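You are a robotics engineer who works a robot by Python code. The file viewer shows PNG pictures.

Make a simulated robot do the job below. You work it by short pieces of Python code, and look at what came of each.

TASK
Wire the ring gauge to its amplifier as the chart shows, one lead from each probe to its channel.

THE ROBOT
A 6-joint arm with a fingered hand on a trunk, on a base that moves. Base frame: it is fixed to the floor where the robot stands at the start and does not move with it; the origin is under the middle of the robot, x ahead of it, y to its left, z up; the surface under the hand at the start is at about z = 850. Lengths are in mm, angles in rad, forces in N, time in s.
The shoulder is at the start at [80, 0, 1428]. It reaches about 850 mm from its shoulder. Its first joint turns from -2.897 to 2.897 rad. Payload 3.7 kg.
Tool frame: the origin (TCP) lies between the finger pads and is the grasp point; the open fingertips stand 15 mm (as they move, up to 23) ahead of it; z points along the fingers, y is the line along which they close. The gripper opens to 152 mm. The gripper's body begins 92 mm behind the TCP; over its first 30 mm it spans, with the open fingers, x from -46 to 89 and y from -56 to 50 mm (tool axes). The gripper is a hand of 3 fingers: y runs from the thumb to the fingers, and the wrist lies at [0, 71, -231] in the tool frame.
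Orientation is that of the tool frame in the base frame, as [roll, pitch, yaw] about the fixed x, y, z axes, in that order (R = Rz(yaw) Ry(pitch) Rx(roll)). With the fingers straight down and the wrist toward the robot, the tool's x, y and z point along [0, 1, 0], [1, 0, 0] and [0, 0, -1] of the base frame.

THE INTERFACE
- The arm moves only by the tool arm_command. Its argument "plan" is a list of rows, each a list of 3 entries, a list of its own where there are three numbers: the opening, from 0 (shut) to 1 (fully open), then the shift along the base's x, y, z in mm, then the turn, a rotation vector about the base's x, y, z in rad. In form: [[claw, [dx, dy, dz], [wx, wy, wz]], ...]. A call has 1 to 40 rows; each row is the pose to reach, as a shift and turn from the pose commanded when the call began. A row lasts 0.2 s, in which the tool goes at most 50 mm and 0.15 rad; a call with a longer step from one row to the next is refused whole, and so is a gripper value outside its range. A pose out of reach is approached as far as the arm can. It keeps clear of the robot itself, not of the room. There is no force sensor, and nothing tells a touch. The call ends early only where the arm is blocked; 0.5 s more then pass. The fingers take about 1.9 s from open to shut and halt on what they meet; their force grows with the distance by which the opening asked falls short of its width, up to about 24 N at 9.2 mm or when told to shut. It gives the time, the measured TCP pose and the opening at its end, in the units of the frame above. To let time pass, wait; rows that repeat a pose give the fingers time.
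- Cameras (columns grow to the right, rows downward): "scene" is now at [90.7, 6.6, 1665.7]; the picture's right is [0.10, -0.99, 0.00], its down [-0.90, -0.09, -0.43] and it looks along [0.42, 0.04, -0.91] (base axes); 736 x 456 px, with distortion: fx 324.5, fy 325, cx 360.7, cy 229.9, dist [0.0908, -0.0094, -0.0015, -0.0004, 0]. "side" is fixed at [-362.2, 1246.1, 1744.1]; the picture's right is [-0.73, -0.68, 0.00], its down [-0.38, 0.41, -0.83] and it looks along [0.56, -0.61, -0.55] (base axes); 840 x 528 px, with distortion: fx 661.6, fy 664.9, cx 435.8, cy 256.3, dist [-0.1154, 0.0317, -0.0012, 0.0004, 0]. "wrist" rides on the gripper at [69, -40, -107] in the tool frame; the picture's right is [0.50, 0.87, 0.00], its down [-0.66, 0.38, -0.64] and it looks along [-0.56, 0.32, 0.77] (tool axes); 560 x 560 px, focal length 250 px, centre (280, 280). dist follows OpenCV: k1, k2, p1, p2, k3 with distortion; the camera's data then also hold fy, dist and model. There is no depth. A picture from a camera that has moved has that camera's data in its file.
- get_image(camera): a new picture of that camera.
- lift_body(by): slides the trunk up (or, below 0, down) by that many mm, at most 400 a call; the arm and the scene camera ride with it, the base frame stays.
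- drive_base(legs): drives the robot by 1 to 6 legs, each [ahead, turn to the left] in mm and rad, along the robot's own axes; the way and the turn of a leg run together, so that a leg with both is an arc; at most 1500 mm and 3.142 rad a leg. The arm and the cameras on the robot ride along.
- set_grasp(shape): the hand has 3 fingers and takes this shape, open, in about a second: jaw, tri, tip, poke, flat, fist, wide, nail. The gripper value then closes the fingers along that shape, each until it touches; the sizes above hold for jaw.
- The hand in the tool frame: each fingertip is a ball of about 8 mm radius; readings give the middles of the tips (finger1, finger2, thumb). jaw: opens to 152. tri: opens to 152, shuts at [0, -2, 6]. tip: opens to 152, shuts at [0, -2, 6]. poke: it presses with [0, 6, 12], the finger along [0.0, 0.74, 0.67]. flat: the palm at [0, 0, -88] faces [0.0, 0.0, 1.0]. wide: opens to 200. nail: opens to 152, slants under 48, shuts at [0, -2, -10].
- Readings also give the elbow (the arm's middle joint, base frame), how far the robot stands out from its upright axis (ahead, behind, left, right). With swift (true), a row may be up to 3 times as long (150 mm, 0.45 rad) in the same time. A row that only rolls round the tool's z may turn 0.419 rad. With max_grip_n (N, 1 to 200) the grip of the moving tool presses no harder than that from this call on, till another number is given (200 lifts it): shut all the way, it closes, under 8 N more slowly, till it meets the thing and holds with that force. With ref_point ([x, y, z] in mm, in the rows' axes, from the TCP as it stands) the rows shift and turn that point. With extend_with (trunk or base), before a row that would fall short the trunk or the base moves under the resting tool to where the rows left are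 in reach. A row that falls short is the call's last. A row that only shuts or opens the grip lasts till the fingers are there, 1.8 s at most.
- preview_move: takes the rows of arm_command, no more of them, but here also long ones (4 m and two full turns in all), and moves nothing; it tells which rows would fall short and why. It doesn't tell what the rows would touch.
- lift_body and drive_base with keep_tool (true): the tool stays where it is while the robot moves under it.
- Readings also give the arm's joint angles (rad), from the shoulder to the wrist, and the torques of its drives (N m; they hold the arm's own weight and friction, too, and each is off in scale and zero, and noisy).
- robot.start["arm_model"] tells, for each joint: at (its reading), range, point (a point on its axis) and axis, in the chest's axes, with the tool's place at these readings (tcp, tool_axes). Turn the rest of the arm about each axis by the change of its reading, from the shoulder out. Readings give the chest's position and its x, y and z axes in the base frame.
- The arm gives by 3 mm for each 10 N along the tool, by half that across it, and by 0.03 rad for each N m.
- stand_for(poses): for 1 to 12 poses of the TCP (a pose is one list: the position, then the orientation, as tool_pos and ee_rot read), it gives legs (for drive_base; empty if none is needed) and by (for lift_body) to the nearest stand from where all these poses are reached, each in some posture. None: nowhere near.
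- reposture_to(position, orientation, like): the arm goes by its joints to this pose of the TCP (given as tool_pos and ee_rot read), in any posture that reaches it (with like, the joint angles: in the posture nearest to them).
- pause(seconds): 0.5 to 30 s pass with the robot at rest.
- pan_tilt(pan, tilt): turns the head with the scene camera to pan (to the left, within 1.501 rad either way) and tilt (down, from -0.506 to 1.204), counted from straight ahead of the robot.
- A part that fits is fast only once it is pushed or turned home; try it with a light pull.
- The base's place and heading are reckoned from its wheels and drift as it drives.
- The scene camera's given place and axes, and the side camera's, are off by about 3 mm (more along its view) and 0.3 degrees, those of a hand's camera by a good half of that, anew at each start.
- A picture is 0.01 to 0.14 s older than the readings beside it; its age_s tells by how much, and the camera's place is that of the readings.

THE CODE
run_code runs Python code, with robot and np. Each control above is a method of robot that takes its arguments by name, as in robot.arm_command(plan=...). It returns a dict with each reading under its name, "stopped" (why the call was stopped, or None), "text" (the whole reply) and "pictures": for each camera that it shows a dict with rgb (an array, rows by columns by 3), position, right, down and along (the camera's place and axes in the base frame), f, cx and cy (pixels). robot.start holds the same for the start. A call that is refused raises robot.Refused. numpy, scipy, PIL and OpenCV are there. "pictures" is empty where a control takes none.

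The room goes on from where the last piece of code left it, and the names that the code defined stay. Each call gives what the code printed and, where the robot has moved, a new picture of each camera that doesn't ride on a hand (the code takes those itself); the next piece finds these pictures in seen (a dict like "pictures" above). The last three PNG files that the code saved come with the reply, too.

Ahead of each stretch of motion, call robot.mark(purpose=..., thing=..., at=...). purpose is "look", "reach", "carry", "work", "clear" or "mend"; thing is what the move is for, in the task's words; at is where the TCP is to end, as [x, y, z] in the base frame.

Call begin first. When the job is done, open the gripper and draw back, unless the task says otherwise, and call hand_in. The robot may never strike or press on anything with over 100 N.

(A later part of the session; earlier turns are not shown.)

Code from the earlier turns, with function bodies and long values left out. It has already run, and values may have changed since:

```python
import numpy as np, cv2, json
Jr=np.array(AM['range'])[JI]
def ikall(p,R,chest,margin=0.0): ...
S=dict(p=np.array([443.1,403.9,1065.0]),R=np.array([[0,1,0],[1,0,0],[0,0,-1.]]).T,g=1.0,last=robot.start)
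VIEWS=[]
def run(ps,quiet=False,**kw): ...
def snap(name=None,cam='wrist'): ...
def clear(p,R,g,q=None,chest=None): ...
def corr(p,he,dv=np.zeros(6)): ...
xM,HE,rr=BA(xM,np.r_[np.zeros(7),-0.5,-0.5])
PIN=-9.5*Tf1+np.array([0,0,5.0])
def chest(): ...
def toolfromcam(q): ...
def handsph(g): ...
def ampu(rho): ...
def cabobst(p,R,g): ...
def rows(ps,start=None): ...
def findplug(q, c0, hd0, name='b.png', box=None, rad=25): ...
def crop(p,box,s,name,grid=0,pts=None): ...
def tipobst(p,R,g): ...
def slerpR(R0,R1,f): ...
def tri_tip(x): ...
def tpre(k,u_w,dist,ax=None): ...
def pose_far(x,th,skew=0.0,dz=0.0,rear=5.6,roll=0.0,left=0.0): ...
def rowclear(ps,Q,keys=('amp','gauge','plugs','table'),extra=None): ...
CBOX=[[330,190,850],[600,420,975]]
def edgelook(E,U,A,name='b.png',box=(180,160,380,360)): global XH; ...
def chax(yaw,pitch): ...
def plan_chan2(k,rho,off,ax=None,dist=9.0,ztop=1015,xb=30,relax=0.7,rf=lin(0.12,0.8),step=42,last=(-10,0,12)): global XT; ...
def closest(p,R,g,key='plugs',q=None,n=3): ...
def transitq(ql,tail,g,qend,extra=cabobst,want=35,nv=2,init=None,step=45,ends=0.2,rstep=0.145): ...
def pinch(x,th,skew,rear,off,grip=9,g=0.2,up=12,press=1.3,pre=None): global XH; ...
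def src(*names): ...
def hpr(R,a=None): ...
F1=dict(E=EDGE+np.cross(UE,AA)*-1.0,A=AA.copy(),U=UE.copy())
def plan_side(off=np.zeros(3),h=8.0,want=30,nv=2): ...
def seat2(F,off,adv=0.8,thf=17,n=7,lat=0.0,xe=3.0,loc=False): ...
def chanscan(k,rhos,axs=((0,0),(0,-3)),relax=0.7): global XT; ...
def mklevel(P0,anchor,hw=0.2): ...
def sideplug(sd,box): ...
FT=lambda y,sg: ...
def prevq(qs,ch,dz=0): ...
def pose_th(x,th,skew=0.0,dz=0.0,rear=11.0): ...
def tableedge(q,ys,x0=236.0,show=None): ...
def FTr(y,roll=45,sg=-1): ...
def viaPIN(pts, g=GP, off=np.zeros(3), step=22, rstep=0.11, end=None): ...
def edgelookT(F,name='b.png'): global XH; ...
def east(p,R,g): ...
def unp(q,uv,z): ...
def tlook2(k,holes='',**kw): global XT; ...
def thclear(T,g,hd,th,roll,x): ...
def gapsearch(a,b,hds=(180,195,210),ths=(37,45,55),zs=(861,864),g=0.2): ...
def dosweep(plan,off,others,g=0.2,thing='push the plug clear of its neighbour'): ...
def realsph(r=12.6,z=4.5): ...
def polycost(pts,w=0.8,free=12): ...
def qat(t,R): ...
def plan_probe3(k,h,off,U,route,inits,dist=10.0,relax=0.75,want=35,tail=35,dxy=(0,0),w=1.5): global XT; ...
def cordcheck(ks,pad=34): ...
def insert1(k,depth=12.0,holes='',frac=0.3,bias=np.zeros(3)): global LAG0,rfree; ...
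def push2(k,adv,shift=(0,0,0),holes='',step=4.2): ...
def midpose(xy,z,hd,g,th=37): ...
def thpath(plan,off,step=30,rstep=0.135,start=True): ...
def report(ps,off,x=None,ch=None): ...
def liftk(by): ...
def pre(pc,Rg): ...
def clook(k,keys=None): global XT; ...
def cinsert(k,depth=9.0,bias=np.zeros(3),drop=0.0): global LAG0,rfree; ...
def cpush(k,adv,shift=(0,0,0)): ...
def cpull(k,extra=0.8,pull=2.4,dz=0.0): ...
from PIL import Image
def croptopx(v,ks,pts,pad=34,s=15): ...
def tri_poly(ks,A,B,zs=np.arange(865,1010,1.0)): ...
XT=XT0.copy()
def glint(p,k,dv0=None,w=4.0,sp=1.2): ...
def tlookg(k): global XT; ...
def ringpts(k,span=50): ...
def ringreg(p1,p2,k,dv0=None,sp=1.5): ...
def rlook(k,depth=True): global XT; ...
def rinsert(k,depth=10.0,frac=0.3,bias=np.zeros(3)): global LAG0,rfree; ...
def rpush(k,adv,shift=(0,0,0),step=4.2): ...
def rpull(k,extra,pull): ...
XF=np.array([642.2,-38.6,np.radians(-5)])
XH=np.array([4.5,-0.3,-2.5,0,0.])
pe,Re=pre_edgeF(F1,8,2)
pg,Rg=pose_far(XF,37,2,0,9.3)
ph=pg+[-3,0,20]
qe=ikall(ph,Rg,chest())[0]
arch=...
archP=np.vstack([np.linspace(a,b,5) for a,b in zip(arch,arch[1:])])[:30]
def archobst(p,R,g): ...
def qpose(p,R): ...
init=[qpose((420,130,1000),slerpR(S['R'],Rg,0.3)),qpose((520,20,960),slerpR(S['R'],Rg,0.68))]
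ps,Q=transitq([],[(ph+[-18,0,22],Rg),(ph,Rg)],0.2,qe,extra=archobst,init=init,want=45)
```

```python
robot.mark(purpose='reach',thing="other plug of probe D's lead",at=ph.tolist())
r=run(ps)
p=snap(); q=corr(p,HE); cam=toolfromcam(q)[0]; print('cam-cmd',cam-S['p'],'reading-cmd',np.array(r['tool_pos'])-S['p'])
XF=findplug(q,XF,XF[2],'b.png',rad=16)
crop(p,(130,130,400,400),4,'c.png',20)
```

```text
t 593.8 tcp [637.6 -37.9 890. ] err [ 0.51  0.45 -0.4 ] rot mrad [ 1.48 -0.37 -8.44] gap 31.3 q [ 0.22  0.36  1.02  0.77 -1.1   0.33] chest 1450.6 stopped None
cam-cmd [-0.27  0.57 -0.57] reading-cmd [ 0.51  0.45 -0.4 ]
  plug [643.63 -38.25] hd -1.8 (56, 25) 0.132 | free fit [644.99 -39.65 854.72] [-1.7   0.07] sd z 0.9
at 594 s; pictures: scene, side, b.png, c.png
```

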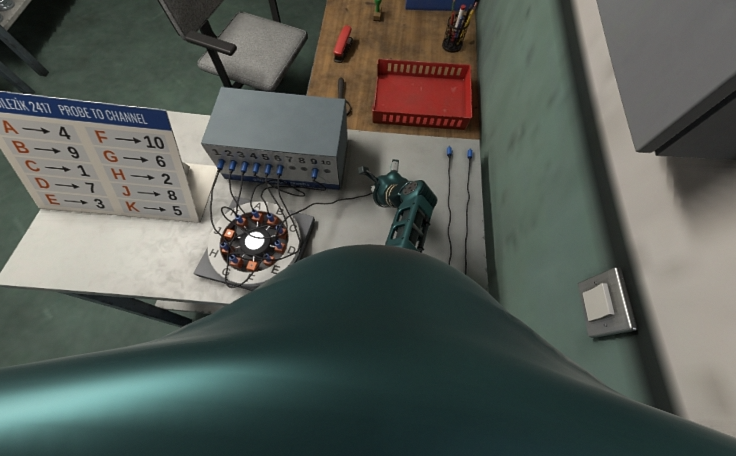

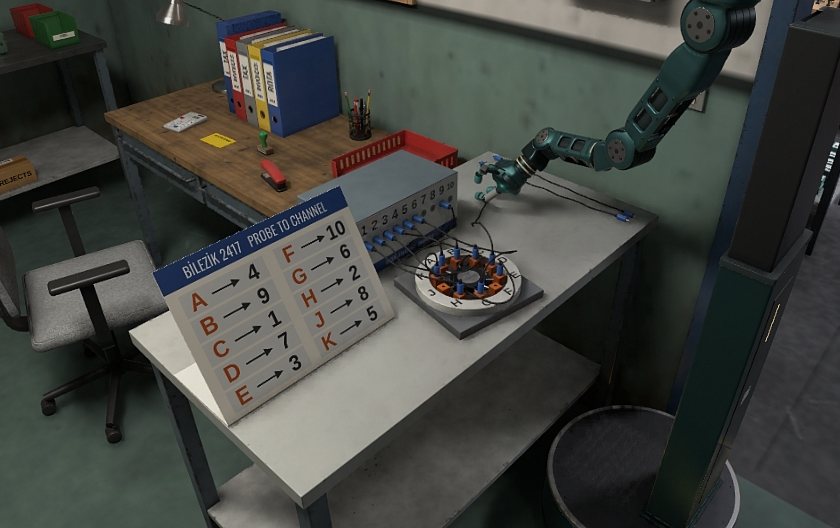

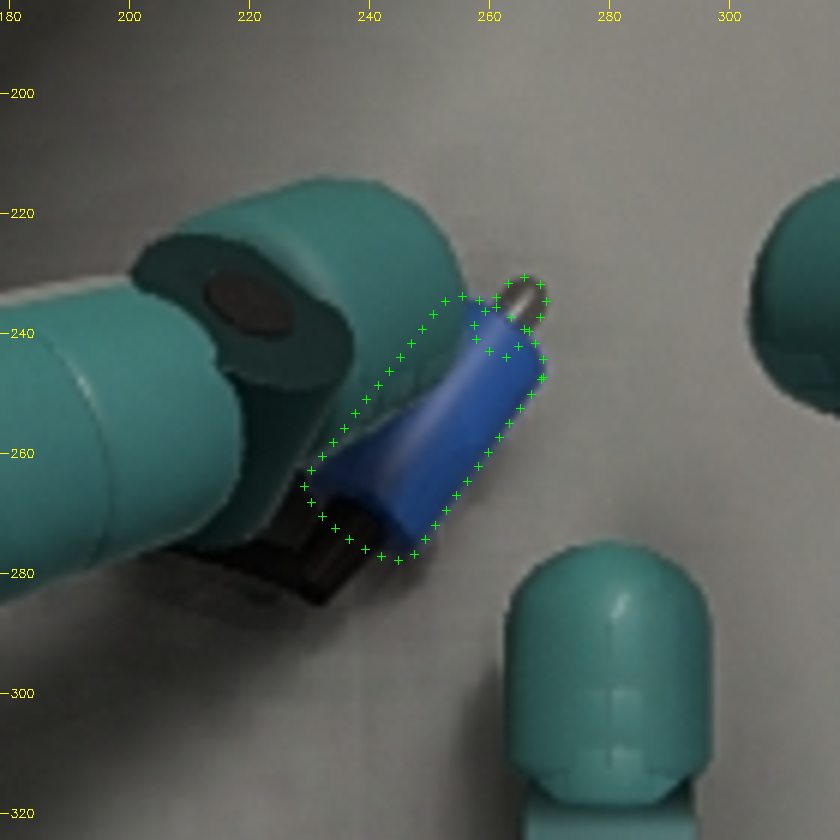

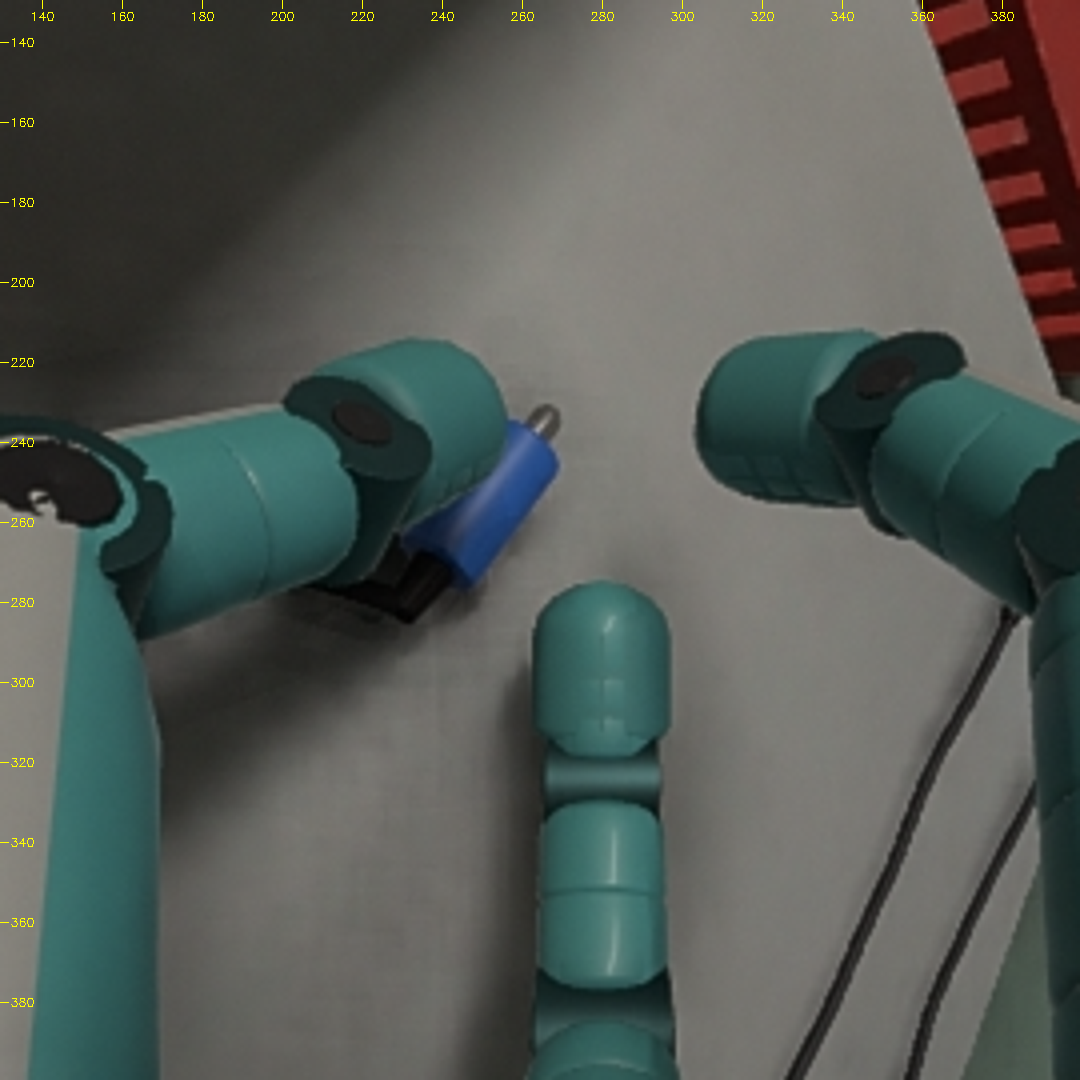

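```python
off=np.array([0.1,0.4,-0.2])
pinch(XF,37,1.5,9.4,off,grip=8,g=0.2,up=9,press=2.4)
print(XH,np.degrees(XH[3:]))
```

```text
t 596.1 tcp [642.4 -38.5 876.9] err [ 0.89  0.04 -0.3 ] rot mrad [-0.92  0.16 -1.65] gap 18.9 q [ 0.24  0.41  0.87  0.81 -1.08  0.2 ] chest 1450.5 stopped None
[[10.5, 5.5, 3.8], [-14.6, 8.0, 5.1], [0.0, -15.0, 5.0]]
  plug [ 5.94  0.12 -2.57] [-2.69 -5.34] (51, 15) 0.137 | at tip plane: t -11.9 s 0.5 from rear 5.8 tilt to z 31.8
  along, up [6.2 2. ]
[ 5.94  0.12 -2.57 -0.05 -0.09] [-2.69 -5.34]
at 596 s; pictures: scene, side, c.png, b.png
```

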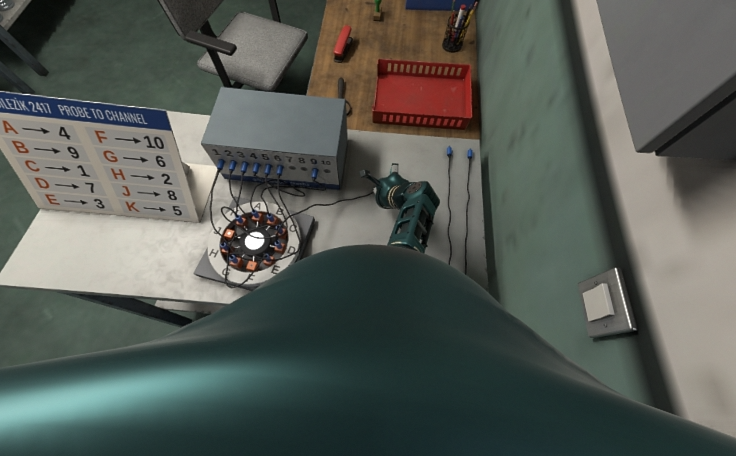

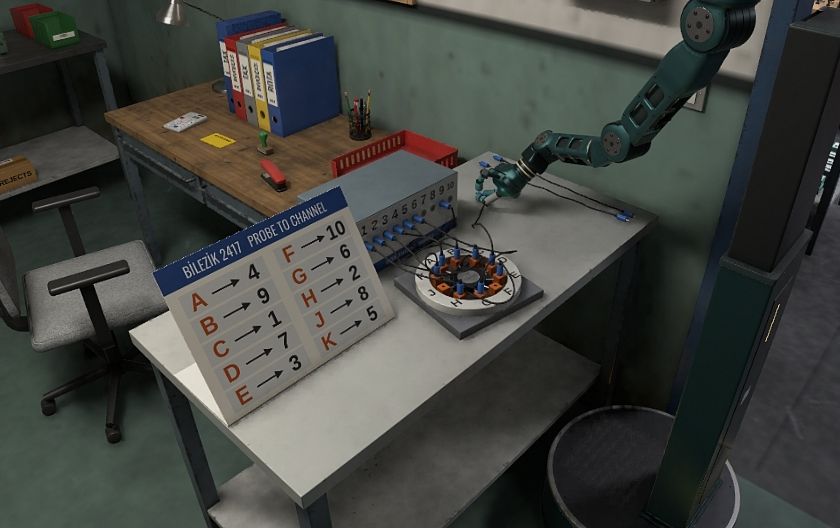

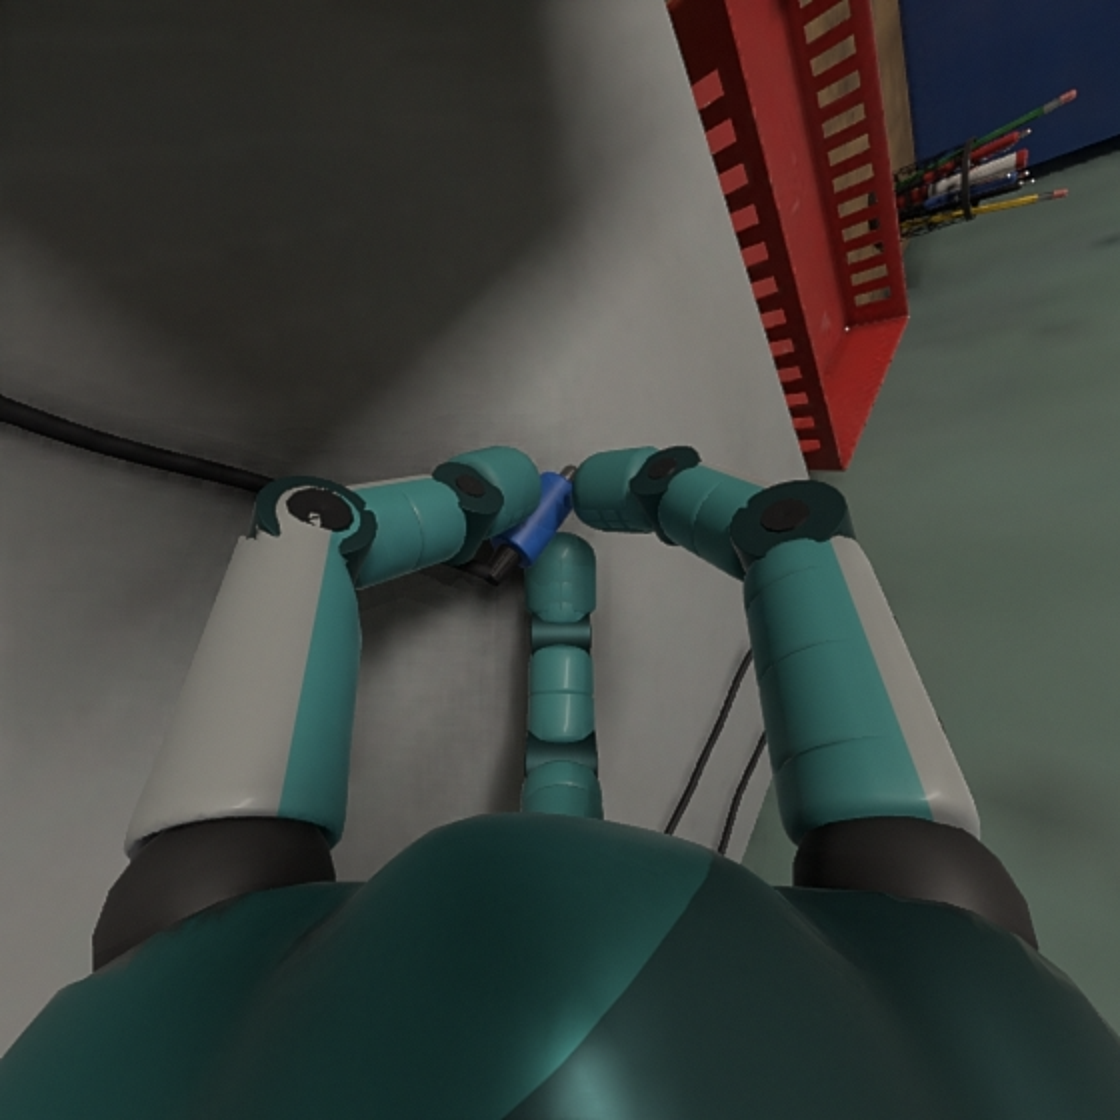

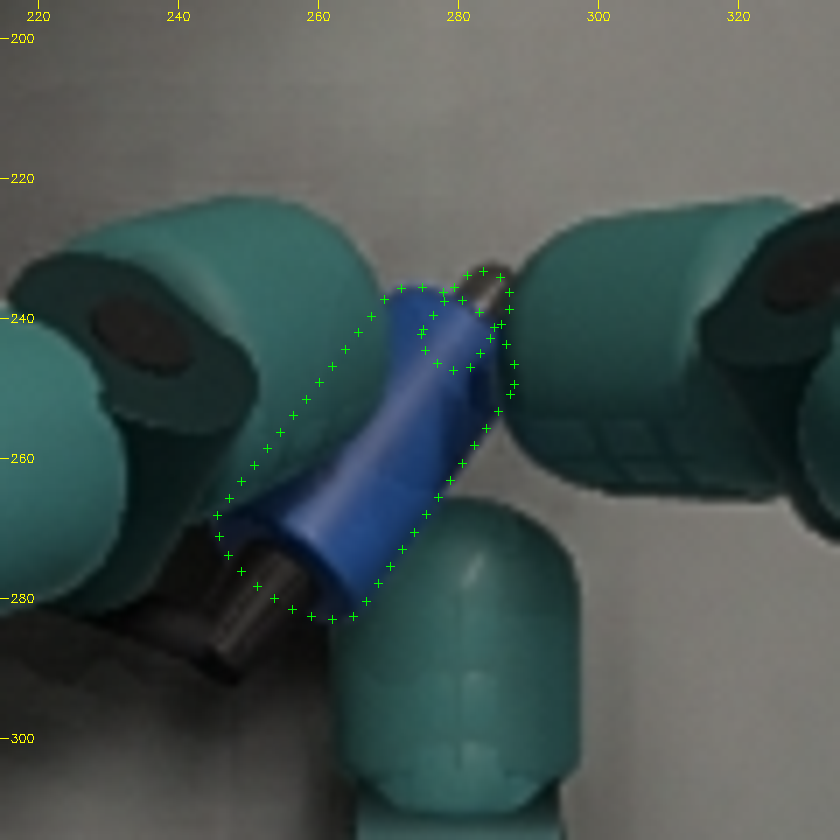

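```python
XHm=XH.copy(); XH=np.array([5.8,0.0,-2.6,np.radians(-1.5),np.radians(-2.5)])
off=np.array([0.8,0.2,-0.2]); ps=plan_side(off)
for p_,R_,g_ in ps: print((p_+R_@PIN).round(),np.round(hpr(R_)),{k:round(float(v)) for k,v in {**clear(p_+off,R_,g_),**tipobst(p_+off,R_,g_)}.items() if v<40})
```

```text
[640 -31 878] hd 359 down 0 roll -3 q5 -1.13 q3 0.92 {'table': 17}
   [638 -15 899] hd 359 down 0 roll -9 q5 -1.21 q3 1.01 {'table': 37}
   [636   0 921] hd 359 down 0 roll -15 q5 -1.26 q3 1.09 {}
   [634  14 943] hd 359 down -1 roll -20 q5 -1.30 q3 1.17 {}
   [631  28 965] hd 358 down -1 roll -25 q5 -1.33 q3 1.24 {}
   [626  42 986] hd 358 down -1 roll -31 q5 -1.35 q3 1.30 {}
   [ 620   58 1006] hd 359 down -1 roll -36 q5 -1.37 q3 1.36 {'amp': 34}
   [ 612   76 1025] hd 359 down -1 roll -41 q5 -1.37 q3 1.41 {'amp': 30}
   [ 607   97 1030] hd 0 down -1 roll -45 q5 -1.36 q3 1.41 {'amp': 22}
   [ 609  103 1021] hd 0 down -1 roll -44 q5 -1.33 q3 1.37 {'amp': 11}
   every row is in reach
[640. -31. 878.] [359.  -0.  -4.] {'table': 18, 'tip': 29}
[638. -15. 899.] [359.  -0. -10.] {'table': 37}
[636.  -0. 921.] [359.  -1. -15.] {}
[634.  14. 943.] [359.  -1. -21.] {}
[631.  28. 965.] [359.  -2. -26.] {}
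[626.  42. 986.] [359.  -2. -31.] {'amp': 40}
[ 620.   58. 1006.] [359.  -2. -36.] {'amp': 34}
[ 612.   76. 1025.] [360.  -2. -42.] {'amp': 30}
[ 607.   97. 1030.] [  1.  -1. -45.] {'amp': 22, 'tip': 30}
[ 609.  103. 1021.] [  1.  -1. -45.] {'amp': 12, 'tip': 20}
at 596 s; pictures: scene, side
```

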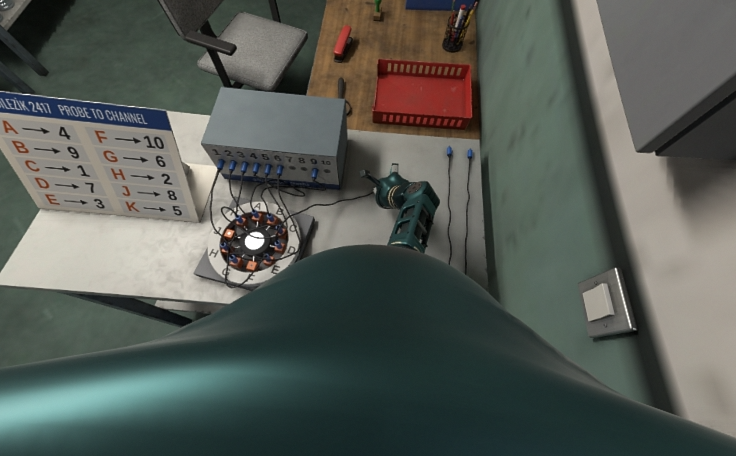

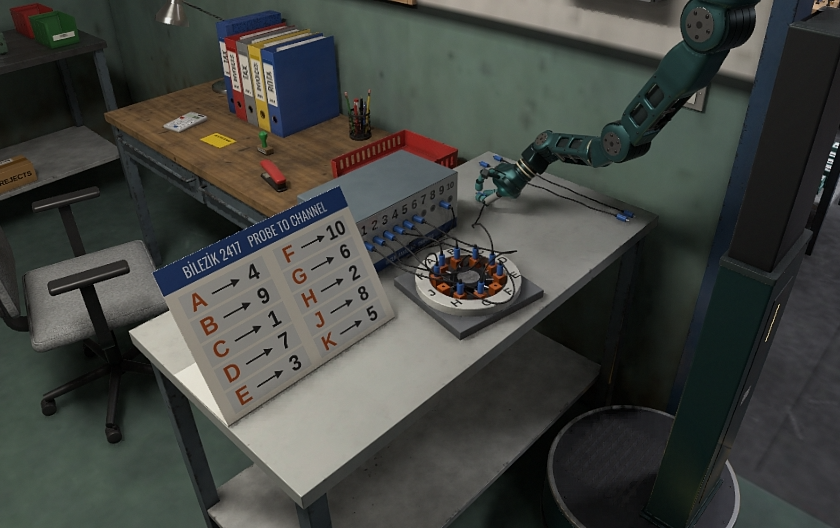

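```python
robot.mark(purpose='carry',thing="other plug of probe D's lead",at=ps[-1][0].tolist())
r=run(ps); offc=edgelook(F1['E'],F1['U'],F1['A']); print(XH,np.degrees(XH[3:]))
```

```text
t 598.6 tcp [ 612.1   96.8 1026.8] err [ 1.04  1.25 -1.95] rot mrad [-5.5   1.36  4.13] gap 15.2 q [ 0.18  0.24  1.36  1.45 -1.33  0.59] chest 1450.5 stopped None
  plug [ 6.39 -0.15 -3.06] [ 0.35 -0.59] (42, 37) 0.138 | at tip plane: t -13.2 s -0.2 from rear 4.5 tilt to z 36.4
[[9.7, 5.5, 4.5], [-14.3, 8.2, 6.6], [0.2, -14.2, 5.0]] [6.4 3. ]
plug centre rel edge: along 17.2 up 11.9 lat -2.0 axis up -0.2 lat 1.9 tcp-cmd [ 0.88  0.44 -3.11] reading-cmd [ 1.04  1.25 -1.95]
[ 6.39 -0.15 -3.06  0.01 -0.01] [ 0.35 -0.59]
at 599 s; pictures: scene, side, b.png, a.png
```

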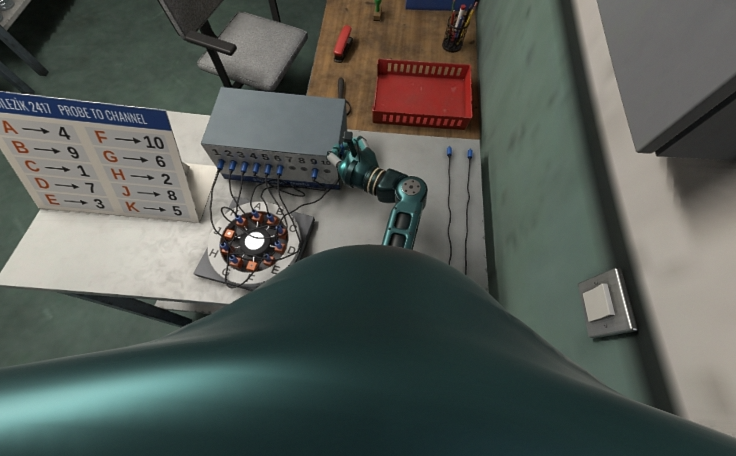

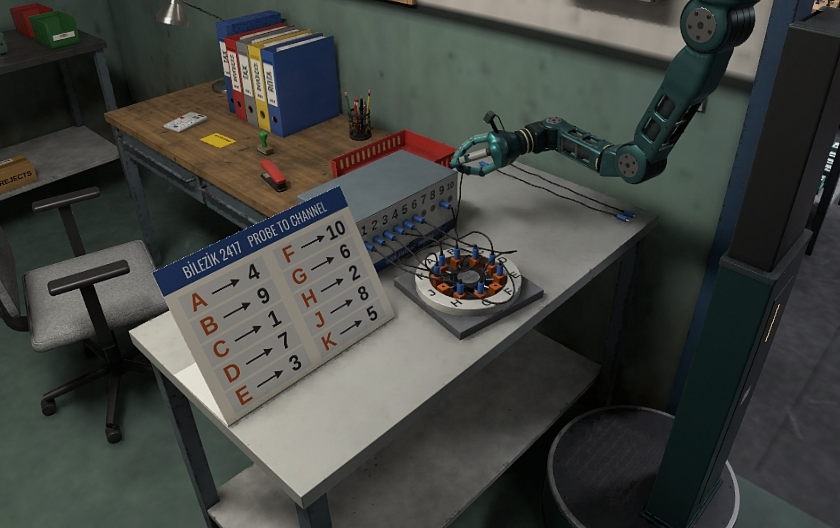

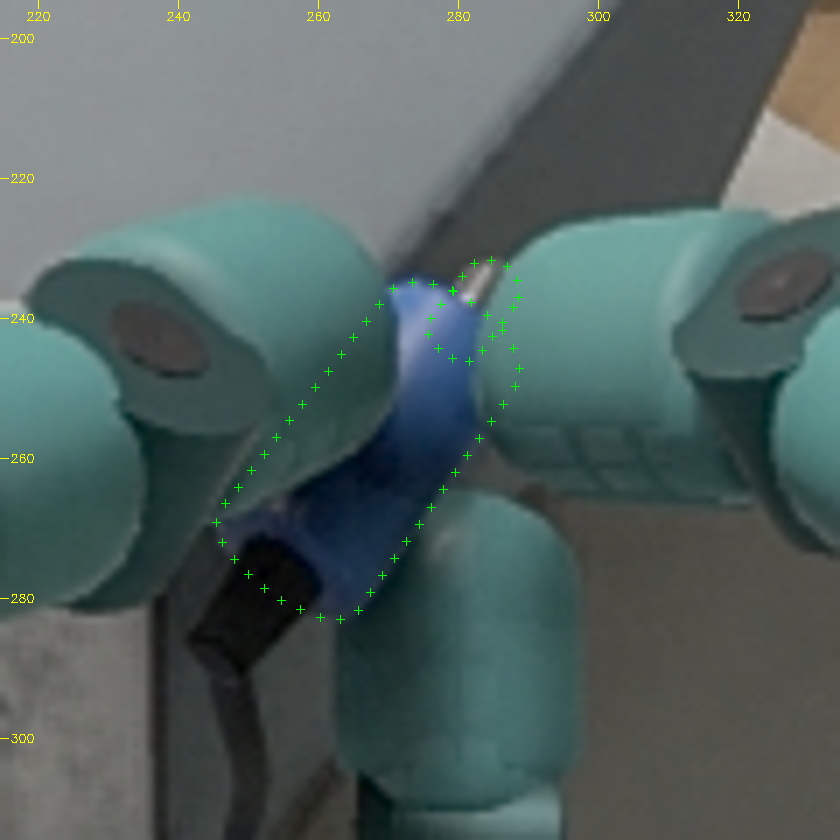

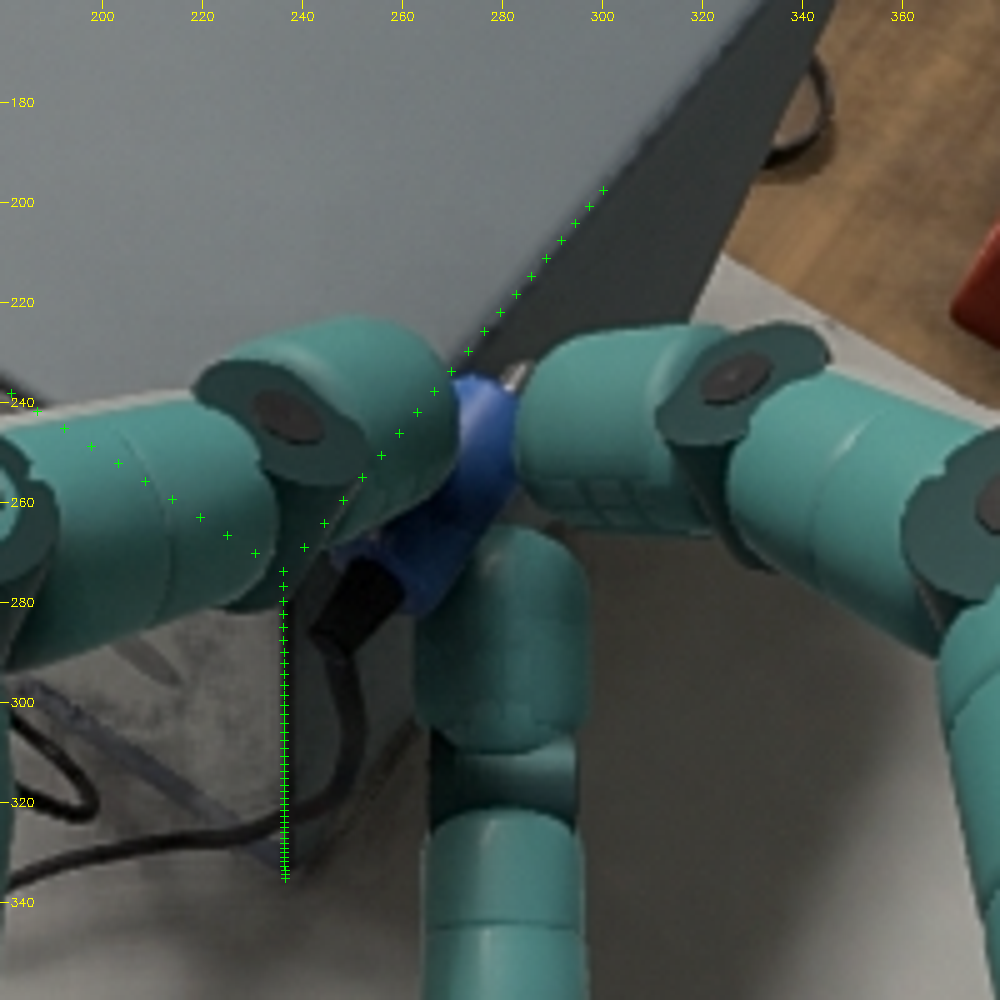

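```python
off=np.array([0.9,0.6,-1.9])
o=seat2(F1,off,adv=1.6,thf=16.5,n=8); print(XT)
```

```text
t 599.2 tcp [ 609.9  100.  1023.3] err [ 0.22 -0.83 -1.4 ] rot mrad [-5.35  5.51  3.84] gap 15.2 q [ 0.15  0.2   1.4   1.45 -1.25  0.59] chest 1450.5 stopped None
  off [ 0.9  0.6 -1.9] -> [ 0.54  0.05 -1.36] use [ 0.9   0.32 -1.63]
t 600.8 tcp [ 607.   108.9 1014.4] err [-0.82  0.05 -2.3 ] rot mrad [ 4.6   5.91 -3.58] gap 15.1 q [ 0.01  0.08  1.36  1.71 -0.89  0.16] chest 1450.5 stopped None
[[11.7, 7.3, 4.7], [-13.4, 8.2, 4.7], [0.8, -12.9, 6.5]]
  tripod centre [-1.05  0.43] (tips [-1.11  1.23] ) from rear 8.5 tilt to f1 13.7 side -6.5 tip [ 2.93  6.23 30.91] [33, 27, 24] mad 0.12 score 75 rim res 0.05
  tripod centre [-1.06  0.41] (tips [-1.11  1.23] ) from rear 8.4 tilt to f1 13.6 side -6.5 tip [ 2.89  6.2  30.92] [31, 26, 24] mad 0.13 score 73 rim res 0.05
  plug [16.2  6.1 -1.8] tips [[15.4, 20.3, -0.9], [9.2, -0.1, -14.1], [11.6, 1.1, 11.2]] tcp-cmd [-1.4   0.26 -2.08] [[11.7, 7.3, 4.7], [-13.4, 8.2, 4.7], [0.8, -12.9, 6.5]]
[-1.06  0.41  8.45  0.15  0.22]
at 601 s; pictures: scene, side, b.png
```

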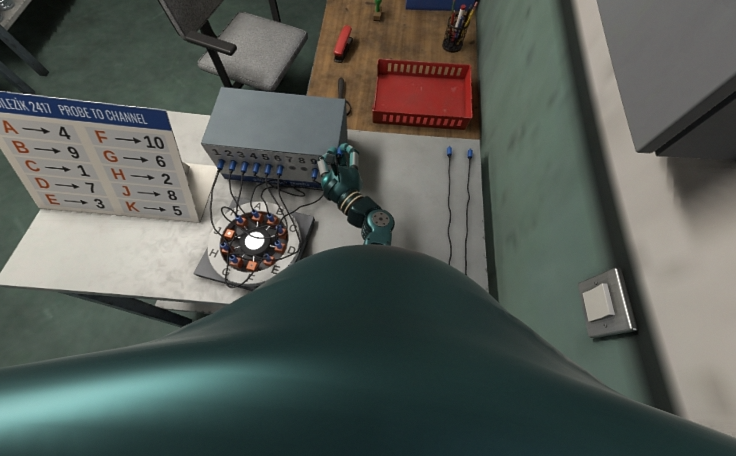

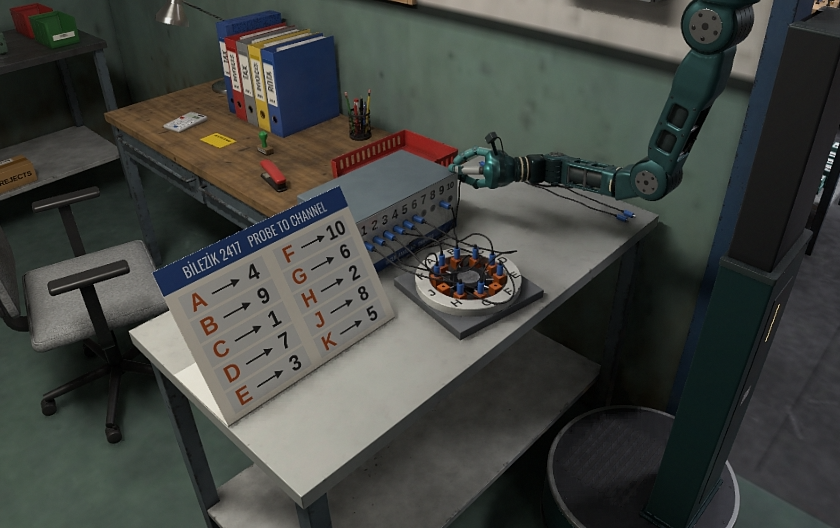

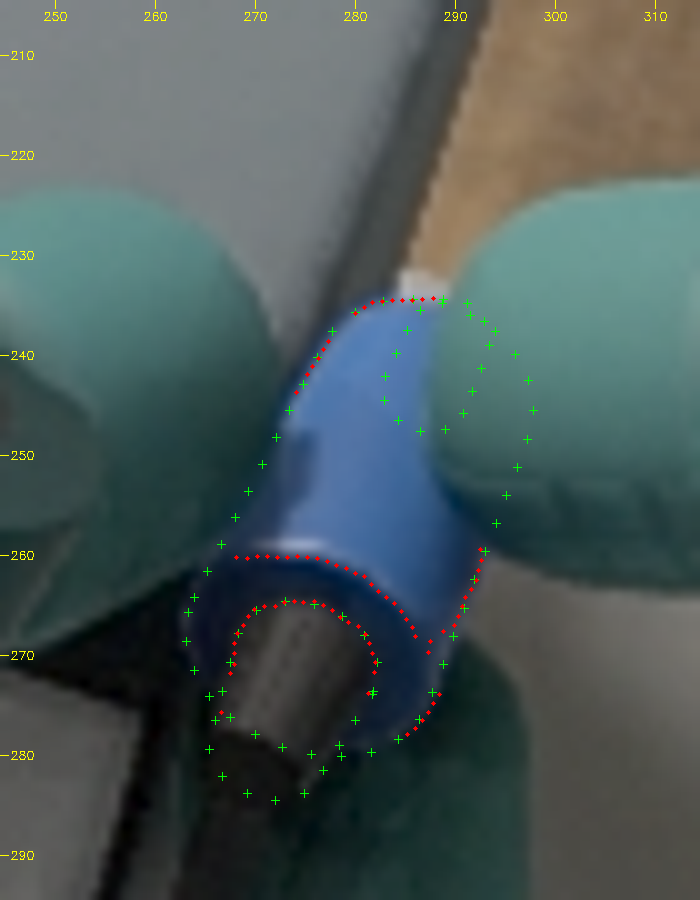

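```python
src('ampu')
XT1=XT.copy()
chanscan(7,(0,-10,-20,-30,-40),axs=((0,3),(3,5),(0,6)),relax=0.75)
```

```text
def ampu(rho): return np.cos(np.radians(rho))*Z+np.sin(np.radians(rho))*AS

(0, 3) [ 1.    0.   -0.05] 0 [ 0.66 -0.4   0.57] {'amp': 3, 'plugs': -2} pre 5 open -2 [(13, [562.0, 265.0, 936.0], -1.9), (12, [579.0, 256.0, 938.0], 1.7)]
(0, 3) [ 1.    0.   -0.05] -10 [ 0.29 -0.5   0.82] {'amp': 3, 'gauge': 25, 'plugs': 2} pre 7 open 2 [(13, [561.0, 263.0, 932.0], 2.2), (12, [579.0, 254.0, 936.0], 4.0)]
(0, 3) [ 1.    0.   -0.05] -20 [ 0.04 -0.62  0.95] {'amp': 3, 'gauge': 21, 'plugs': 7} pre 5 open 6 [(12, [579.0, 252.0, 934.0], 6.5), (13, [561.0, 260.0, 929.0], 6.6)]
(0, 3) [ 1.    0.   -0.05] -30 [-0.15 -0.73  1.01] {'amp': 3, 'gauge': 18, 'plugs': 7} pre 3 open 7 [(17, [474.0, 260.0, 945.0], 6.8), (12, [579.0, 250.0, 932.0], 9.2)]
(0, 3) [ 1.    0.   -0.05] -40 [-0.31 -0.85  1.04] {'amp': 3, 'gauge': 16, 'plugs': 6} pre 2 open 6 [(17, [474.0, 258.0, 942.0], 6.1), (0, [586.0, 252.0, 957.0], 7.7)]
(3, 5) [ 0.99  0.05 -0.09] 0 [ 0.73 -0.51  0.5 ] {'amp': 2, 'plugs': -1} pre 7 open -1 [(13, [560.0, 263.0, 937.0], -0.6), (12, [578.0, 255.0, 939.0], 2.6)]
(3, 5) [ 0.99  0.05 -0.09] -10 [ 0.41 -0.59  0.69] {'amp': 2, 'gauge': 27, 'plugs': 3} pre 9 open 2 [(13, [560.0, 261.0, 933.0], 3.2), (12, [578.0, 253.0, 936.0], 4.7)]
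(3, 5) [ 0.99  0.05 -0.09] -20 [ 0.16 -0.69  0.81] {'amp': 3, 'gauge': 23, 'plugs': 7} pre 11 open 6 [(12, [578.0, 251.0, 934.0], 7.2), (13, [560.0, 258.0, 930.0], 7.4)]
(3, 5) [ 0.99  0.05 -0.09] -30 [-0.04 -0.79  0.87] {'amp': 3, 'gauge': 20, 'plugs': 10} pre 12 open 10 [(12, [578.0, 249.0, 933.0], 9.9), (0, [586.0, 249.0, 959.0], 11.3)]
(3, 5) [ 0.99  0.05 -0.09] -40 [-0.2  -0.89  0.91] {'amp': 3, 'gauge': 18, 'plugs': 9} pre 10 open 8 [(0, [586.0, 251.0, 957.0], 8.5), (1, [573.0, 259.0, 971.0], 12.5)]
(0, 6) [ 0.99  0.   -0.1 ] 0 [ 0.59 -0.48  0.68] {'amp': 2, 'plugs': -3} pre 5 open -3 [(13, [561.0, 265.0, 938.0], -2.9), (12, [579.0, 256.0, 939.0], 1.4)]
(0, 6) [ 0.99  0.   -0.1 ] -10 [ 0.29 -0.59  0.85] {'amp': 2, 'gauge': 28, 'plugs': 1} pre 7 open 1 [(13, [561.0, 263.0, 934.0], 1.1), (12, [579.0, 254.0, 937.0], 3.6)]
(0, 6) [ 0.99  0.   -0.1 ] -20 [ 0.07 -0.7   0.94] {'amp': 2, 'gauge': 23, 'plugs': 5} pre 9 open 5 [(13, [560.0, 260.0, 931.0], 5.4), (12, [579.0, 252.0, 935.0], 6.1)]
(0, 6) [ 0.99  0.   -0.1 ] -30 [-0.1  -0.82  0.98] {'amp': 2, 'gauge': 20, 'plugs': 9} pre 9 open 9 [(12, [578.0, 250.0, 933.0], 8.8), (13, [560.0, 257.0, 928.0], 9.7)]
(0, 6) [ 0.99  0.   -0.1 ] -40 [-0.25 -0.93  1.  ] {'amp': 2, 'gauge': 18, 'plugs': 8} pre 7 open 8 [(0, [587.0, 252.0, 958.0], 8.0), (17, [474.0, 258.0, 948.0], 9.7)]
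at 601 s; pictures: none, as the robot has not moved
```

```python
_handsph0=handsph
def handsph(g):
    o=_handsph0(g); o[18,3]=45; o[17,3]=24; return o
XT=XT1*[0.4,0.4,1,0.75,0.75]
for yw,pt,rho in ((3,5,-22),(4,6,-22),(4,5,-15),(5,5,-20)):
    ax=chax(yw,pt)
    for dd in (9,-9.8):
        pe,Re=tpre(7,ampu(rho),dd,ax); print(yw,pt,rho,dd,closest(pe,Re,0.07,n=3))
XT=XT1.copy()
```

```text
3 5 -22 9 ([(17, [455.0, 253.0, 953.0], 9.5), (12, [560.0, 250.0, 936.0], 11.8), (18, [444.0, 232.0, 983.0], 12.2)], array([-0.58,  0.11,  1.41,  0.09, -0.73,  0.87]))
3 5 -22 -9.8 ([(12, [578.0, 251.0, 934.0], 7.7), (13, [560.0, 257.0, 929.0], 8.3), (17, [474.0, 254.0, 952.0], 10.6)], array([-0.55,  0.16,  1.34,  0.12, -0.71,  0.82]))
4 6 -22 9 ([(17, [455.0, 250.0, 956.0], 11.4), (12, [559.0, 249.0, 936.0], 12.3), (18, [445.0, 229.0, 986.0], 15.7)], array([-0.57,  0.11,  1.43,  0.13, -0.76,  0.82]))
4 6 -22 -9.8 ([(12, [578.0, 250.0, 934.0], 7.9), (13, [559.0, 257.0, 930.0], 8.5), (8, [555.0, 201.0, 950.0], 11.7)], array([-0.54,  0.16,  1.35,  0.16, -0.74,  0.78]))
4 5 -15 9 ([(12, [559.0, 250.0, 937.0], 10.8), (17, [455.0, 251.0, 956.0], 11.2), (18, [444.0, 226.0, 983.0], 13.8)], array([-0.54,  0.09,  1.41,  0.28, -0.66,  0.76]))
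4 5 -15 -9.8 ([(13, [559.0, 259.0, 932.0], 5.9), (12, [578.0, 252.0, 935.0], 6.3), (8, [554.0, 201.0, 945.0], 11.4)], array([-0.51,  0.14,  1.34,  0.31, -0.65,  0.71]))
5 5 -20 9 ([(17, [455.0, 248.0, 954.0], 9.9), (12, [559.0, 249.0, 936.0], 12.6), (18, [445.0, 226.0, 983.0], 14.2)], array([-0.55,  0.1 ,  1.42,  0.2 , -0.72,  0.76]))
5 5 -20 -9.8 ([(12, [578.0, 250.0, 934.0], 7.9), (13, [559.0, 257.0, 930.0], 8.5), (8, [555.0, 200.0, 948.0], 10.3)], array([-0.52,  0.15,  1.35,  0.23, -0.7 ,  0.72]))
at 601 s; pictures: none, as the robot has not moved
```

```python
AX7=chax(3,5); XT=XT1.copy()
ps=plan_chan2(7,-22,np.array([1.5,0.5,0.0]),ax=AX7,relax=0.75,ztop=1005,last=(-8,-4,14))
for p_,R_,_ in ps: print((p_+R_@tri_tip(XT)[0]).round(),np.round(hpr(R_)))
print(robot.preview_move(plan=rows(ps))['text'].split('\n')[0])
```

```text
rows 16 min clearance {'table': (63, 15), 'amp': (0, 0), 'gauge': (18, 15), 'plugs': (10, 15), 'tip': (7, 0)}
  path (609, 109, 1016) (609, 108, 1017) (584, 107, 1021) (543, 127, 1019) (533, 155, 1013) (534, 187, 1004) (541, 214, 989) (552, 234, 965)
  q range [-0.58 -0.13  1.36  0.08 -0.9   0.16] [ 0.03  0.11  1.75  1.7  -0.73  0.87]
   amp [0, 0, 0, 3, 8, 31, 40, 46, 48, 48, 45, 41, 38, 34, 28, 21]
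   tip [7, 7, 7, 12, 10, 13, 25, 31, 34, 34, 33, 29, 26, 21, 15, 8]
   plugs [74, 74, 74, 79, 78, 73, 69, 64, 56, 49, 42, 37, 34, 32, 18, 9]
   chart [99, 99, 99, 99, 99, 99, 99, 99, 99, 99, 99, 99, 99, 99, 99, 99]
   gauge [99, 99, 99, 99, 99, 99, 99, 99, 99, 99, 90, 78, 65, 51, 33, 17]
   [1.7  1.7  1.7  1.69 1.68 1.6  1.45 1.28 1.1  0.9  0.69 0.5  0.34 0.19 0.08 0.09] [-0.89 -0.9  -0.9  -0.9  -0.9  -0.87 -0.83 -0.79 -0.76 -0.74 -0.73 -0.75 -0.78 -0.81 -0.8  -0.73]
[ 639.  110. 1012.] [345. -14. -47.]
[ 639.  110. 1012.] [345. -14. -47.]
[ 639.  109. 1012.] [345. -14. -47.]
[ 636.  106. 1016.] [345. -14. -47.]
[ 614.  108. 1016.] [345. -14. -47.]
[ 585.  117. 1016.] [346. -15. -44.]
[ 573.  128. 1014.] [349. -17. -36.]
[ 566.  141. 1012.] [353. -19. -29.]
[ 563.  156. 1009.] [356. -20. -22.]
[ 563.  172. 1005.] [360. -21. -14.]
[ 565.  188. 1000.] [  4. -21.  -7.]
[568. 202. 994.] [  7. -21.   1.]
[572. 215. 986.] [ 11. -20.   8.]
[576. 225. 977.] [ 15. -19.  16.]
[582. 235. 961.] [ 17. -18.  22.]
[589. 241. 945.] [ 17. -18.  22.]
every row is in reach
at 601 s; pictures: scene, side
```

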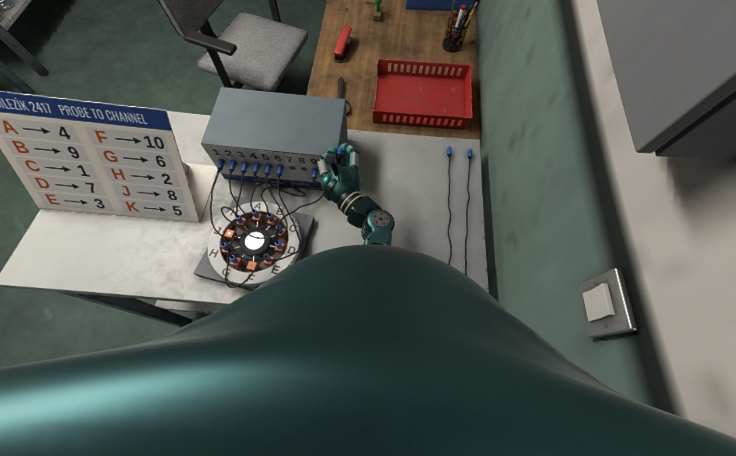

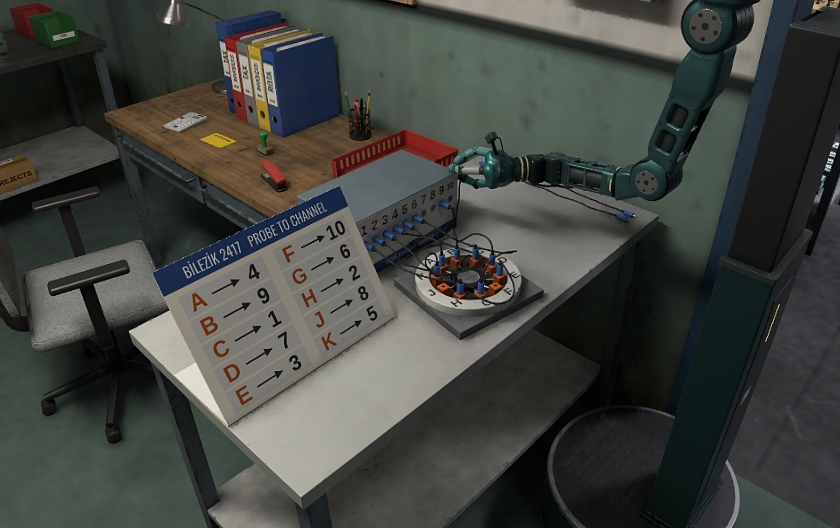

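```python
robot.mark(purpose='carry',thing='plug to channel 7',at=ps[-1][0].tolist())
r=run(ps,max_grip_n=18); print(r['fingertips'])
d,aw=clook(7)
p=VIEWS[-1]; Image.fromarray(p['rgb']).resize((1120,1120),Image.LANCZOS).save('c.png')
```

```text
t 604.7 tcp [559.6 239.1 949.3] err [ 2.14 -0.26  0.27] rot mrad [-1.33 -5.13 -5.57] gap 13.4 q [-0.58  0.11  1.41  0.08 -0.72  0.88] chest 1450.6 stopped None
[[10.0, 5.9, 3.4], [-11.9, 7.3, 4.6], [-0.2, -11.9, 5.1]]
  loc: none
  tripod centre [-1.25  0.85] (tips [-1.35  0.59] ) from rear 8.8 tilt to f1 12.8 side -3.5 tip [ 3.03  5.18 30.83] [25, 30, 18] mad 0.12 score 63 rim res 0.06
  discs {4: (41, 0.14), 5: (41, 0.32), 6: (17, 0.18), 7: (50, 0.08), 8: (13, 0.15), 10: (30, 0.07)} dv [ 0.34  0.31 -0.6  -1.62 -0.05  0.36]
  tip-hole lateral [ 0.   -2.55  1.03] depth -10.72 tilt 5.8 deg [ 0.99  0.09 -0.05] | tcp-cmd [-0.04 -1.39 -0.73]
at 605 s; pictures: scene, side, b.png, c.png
```

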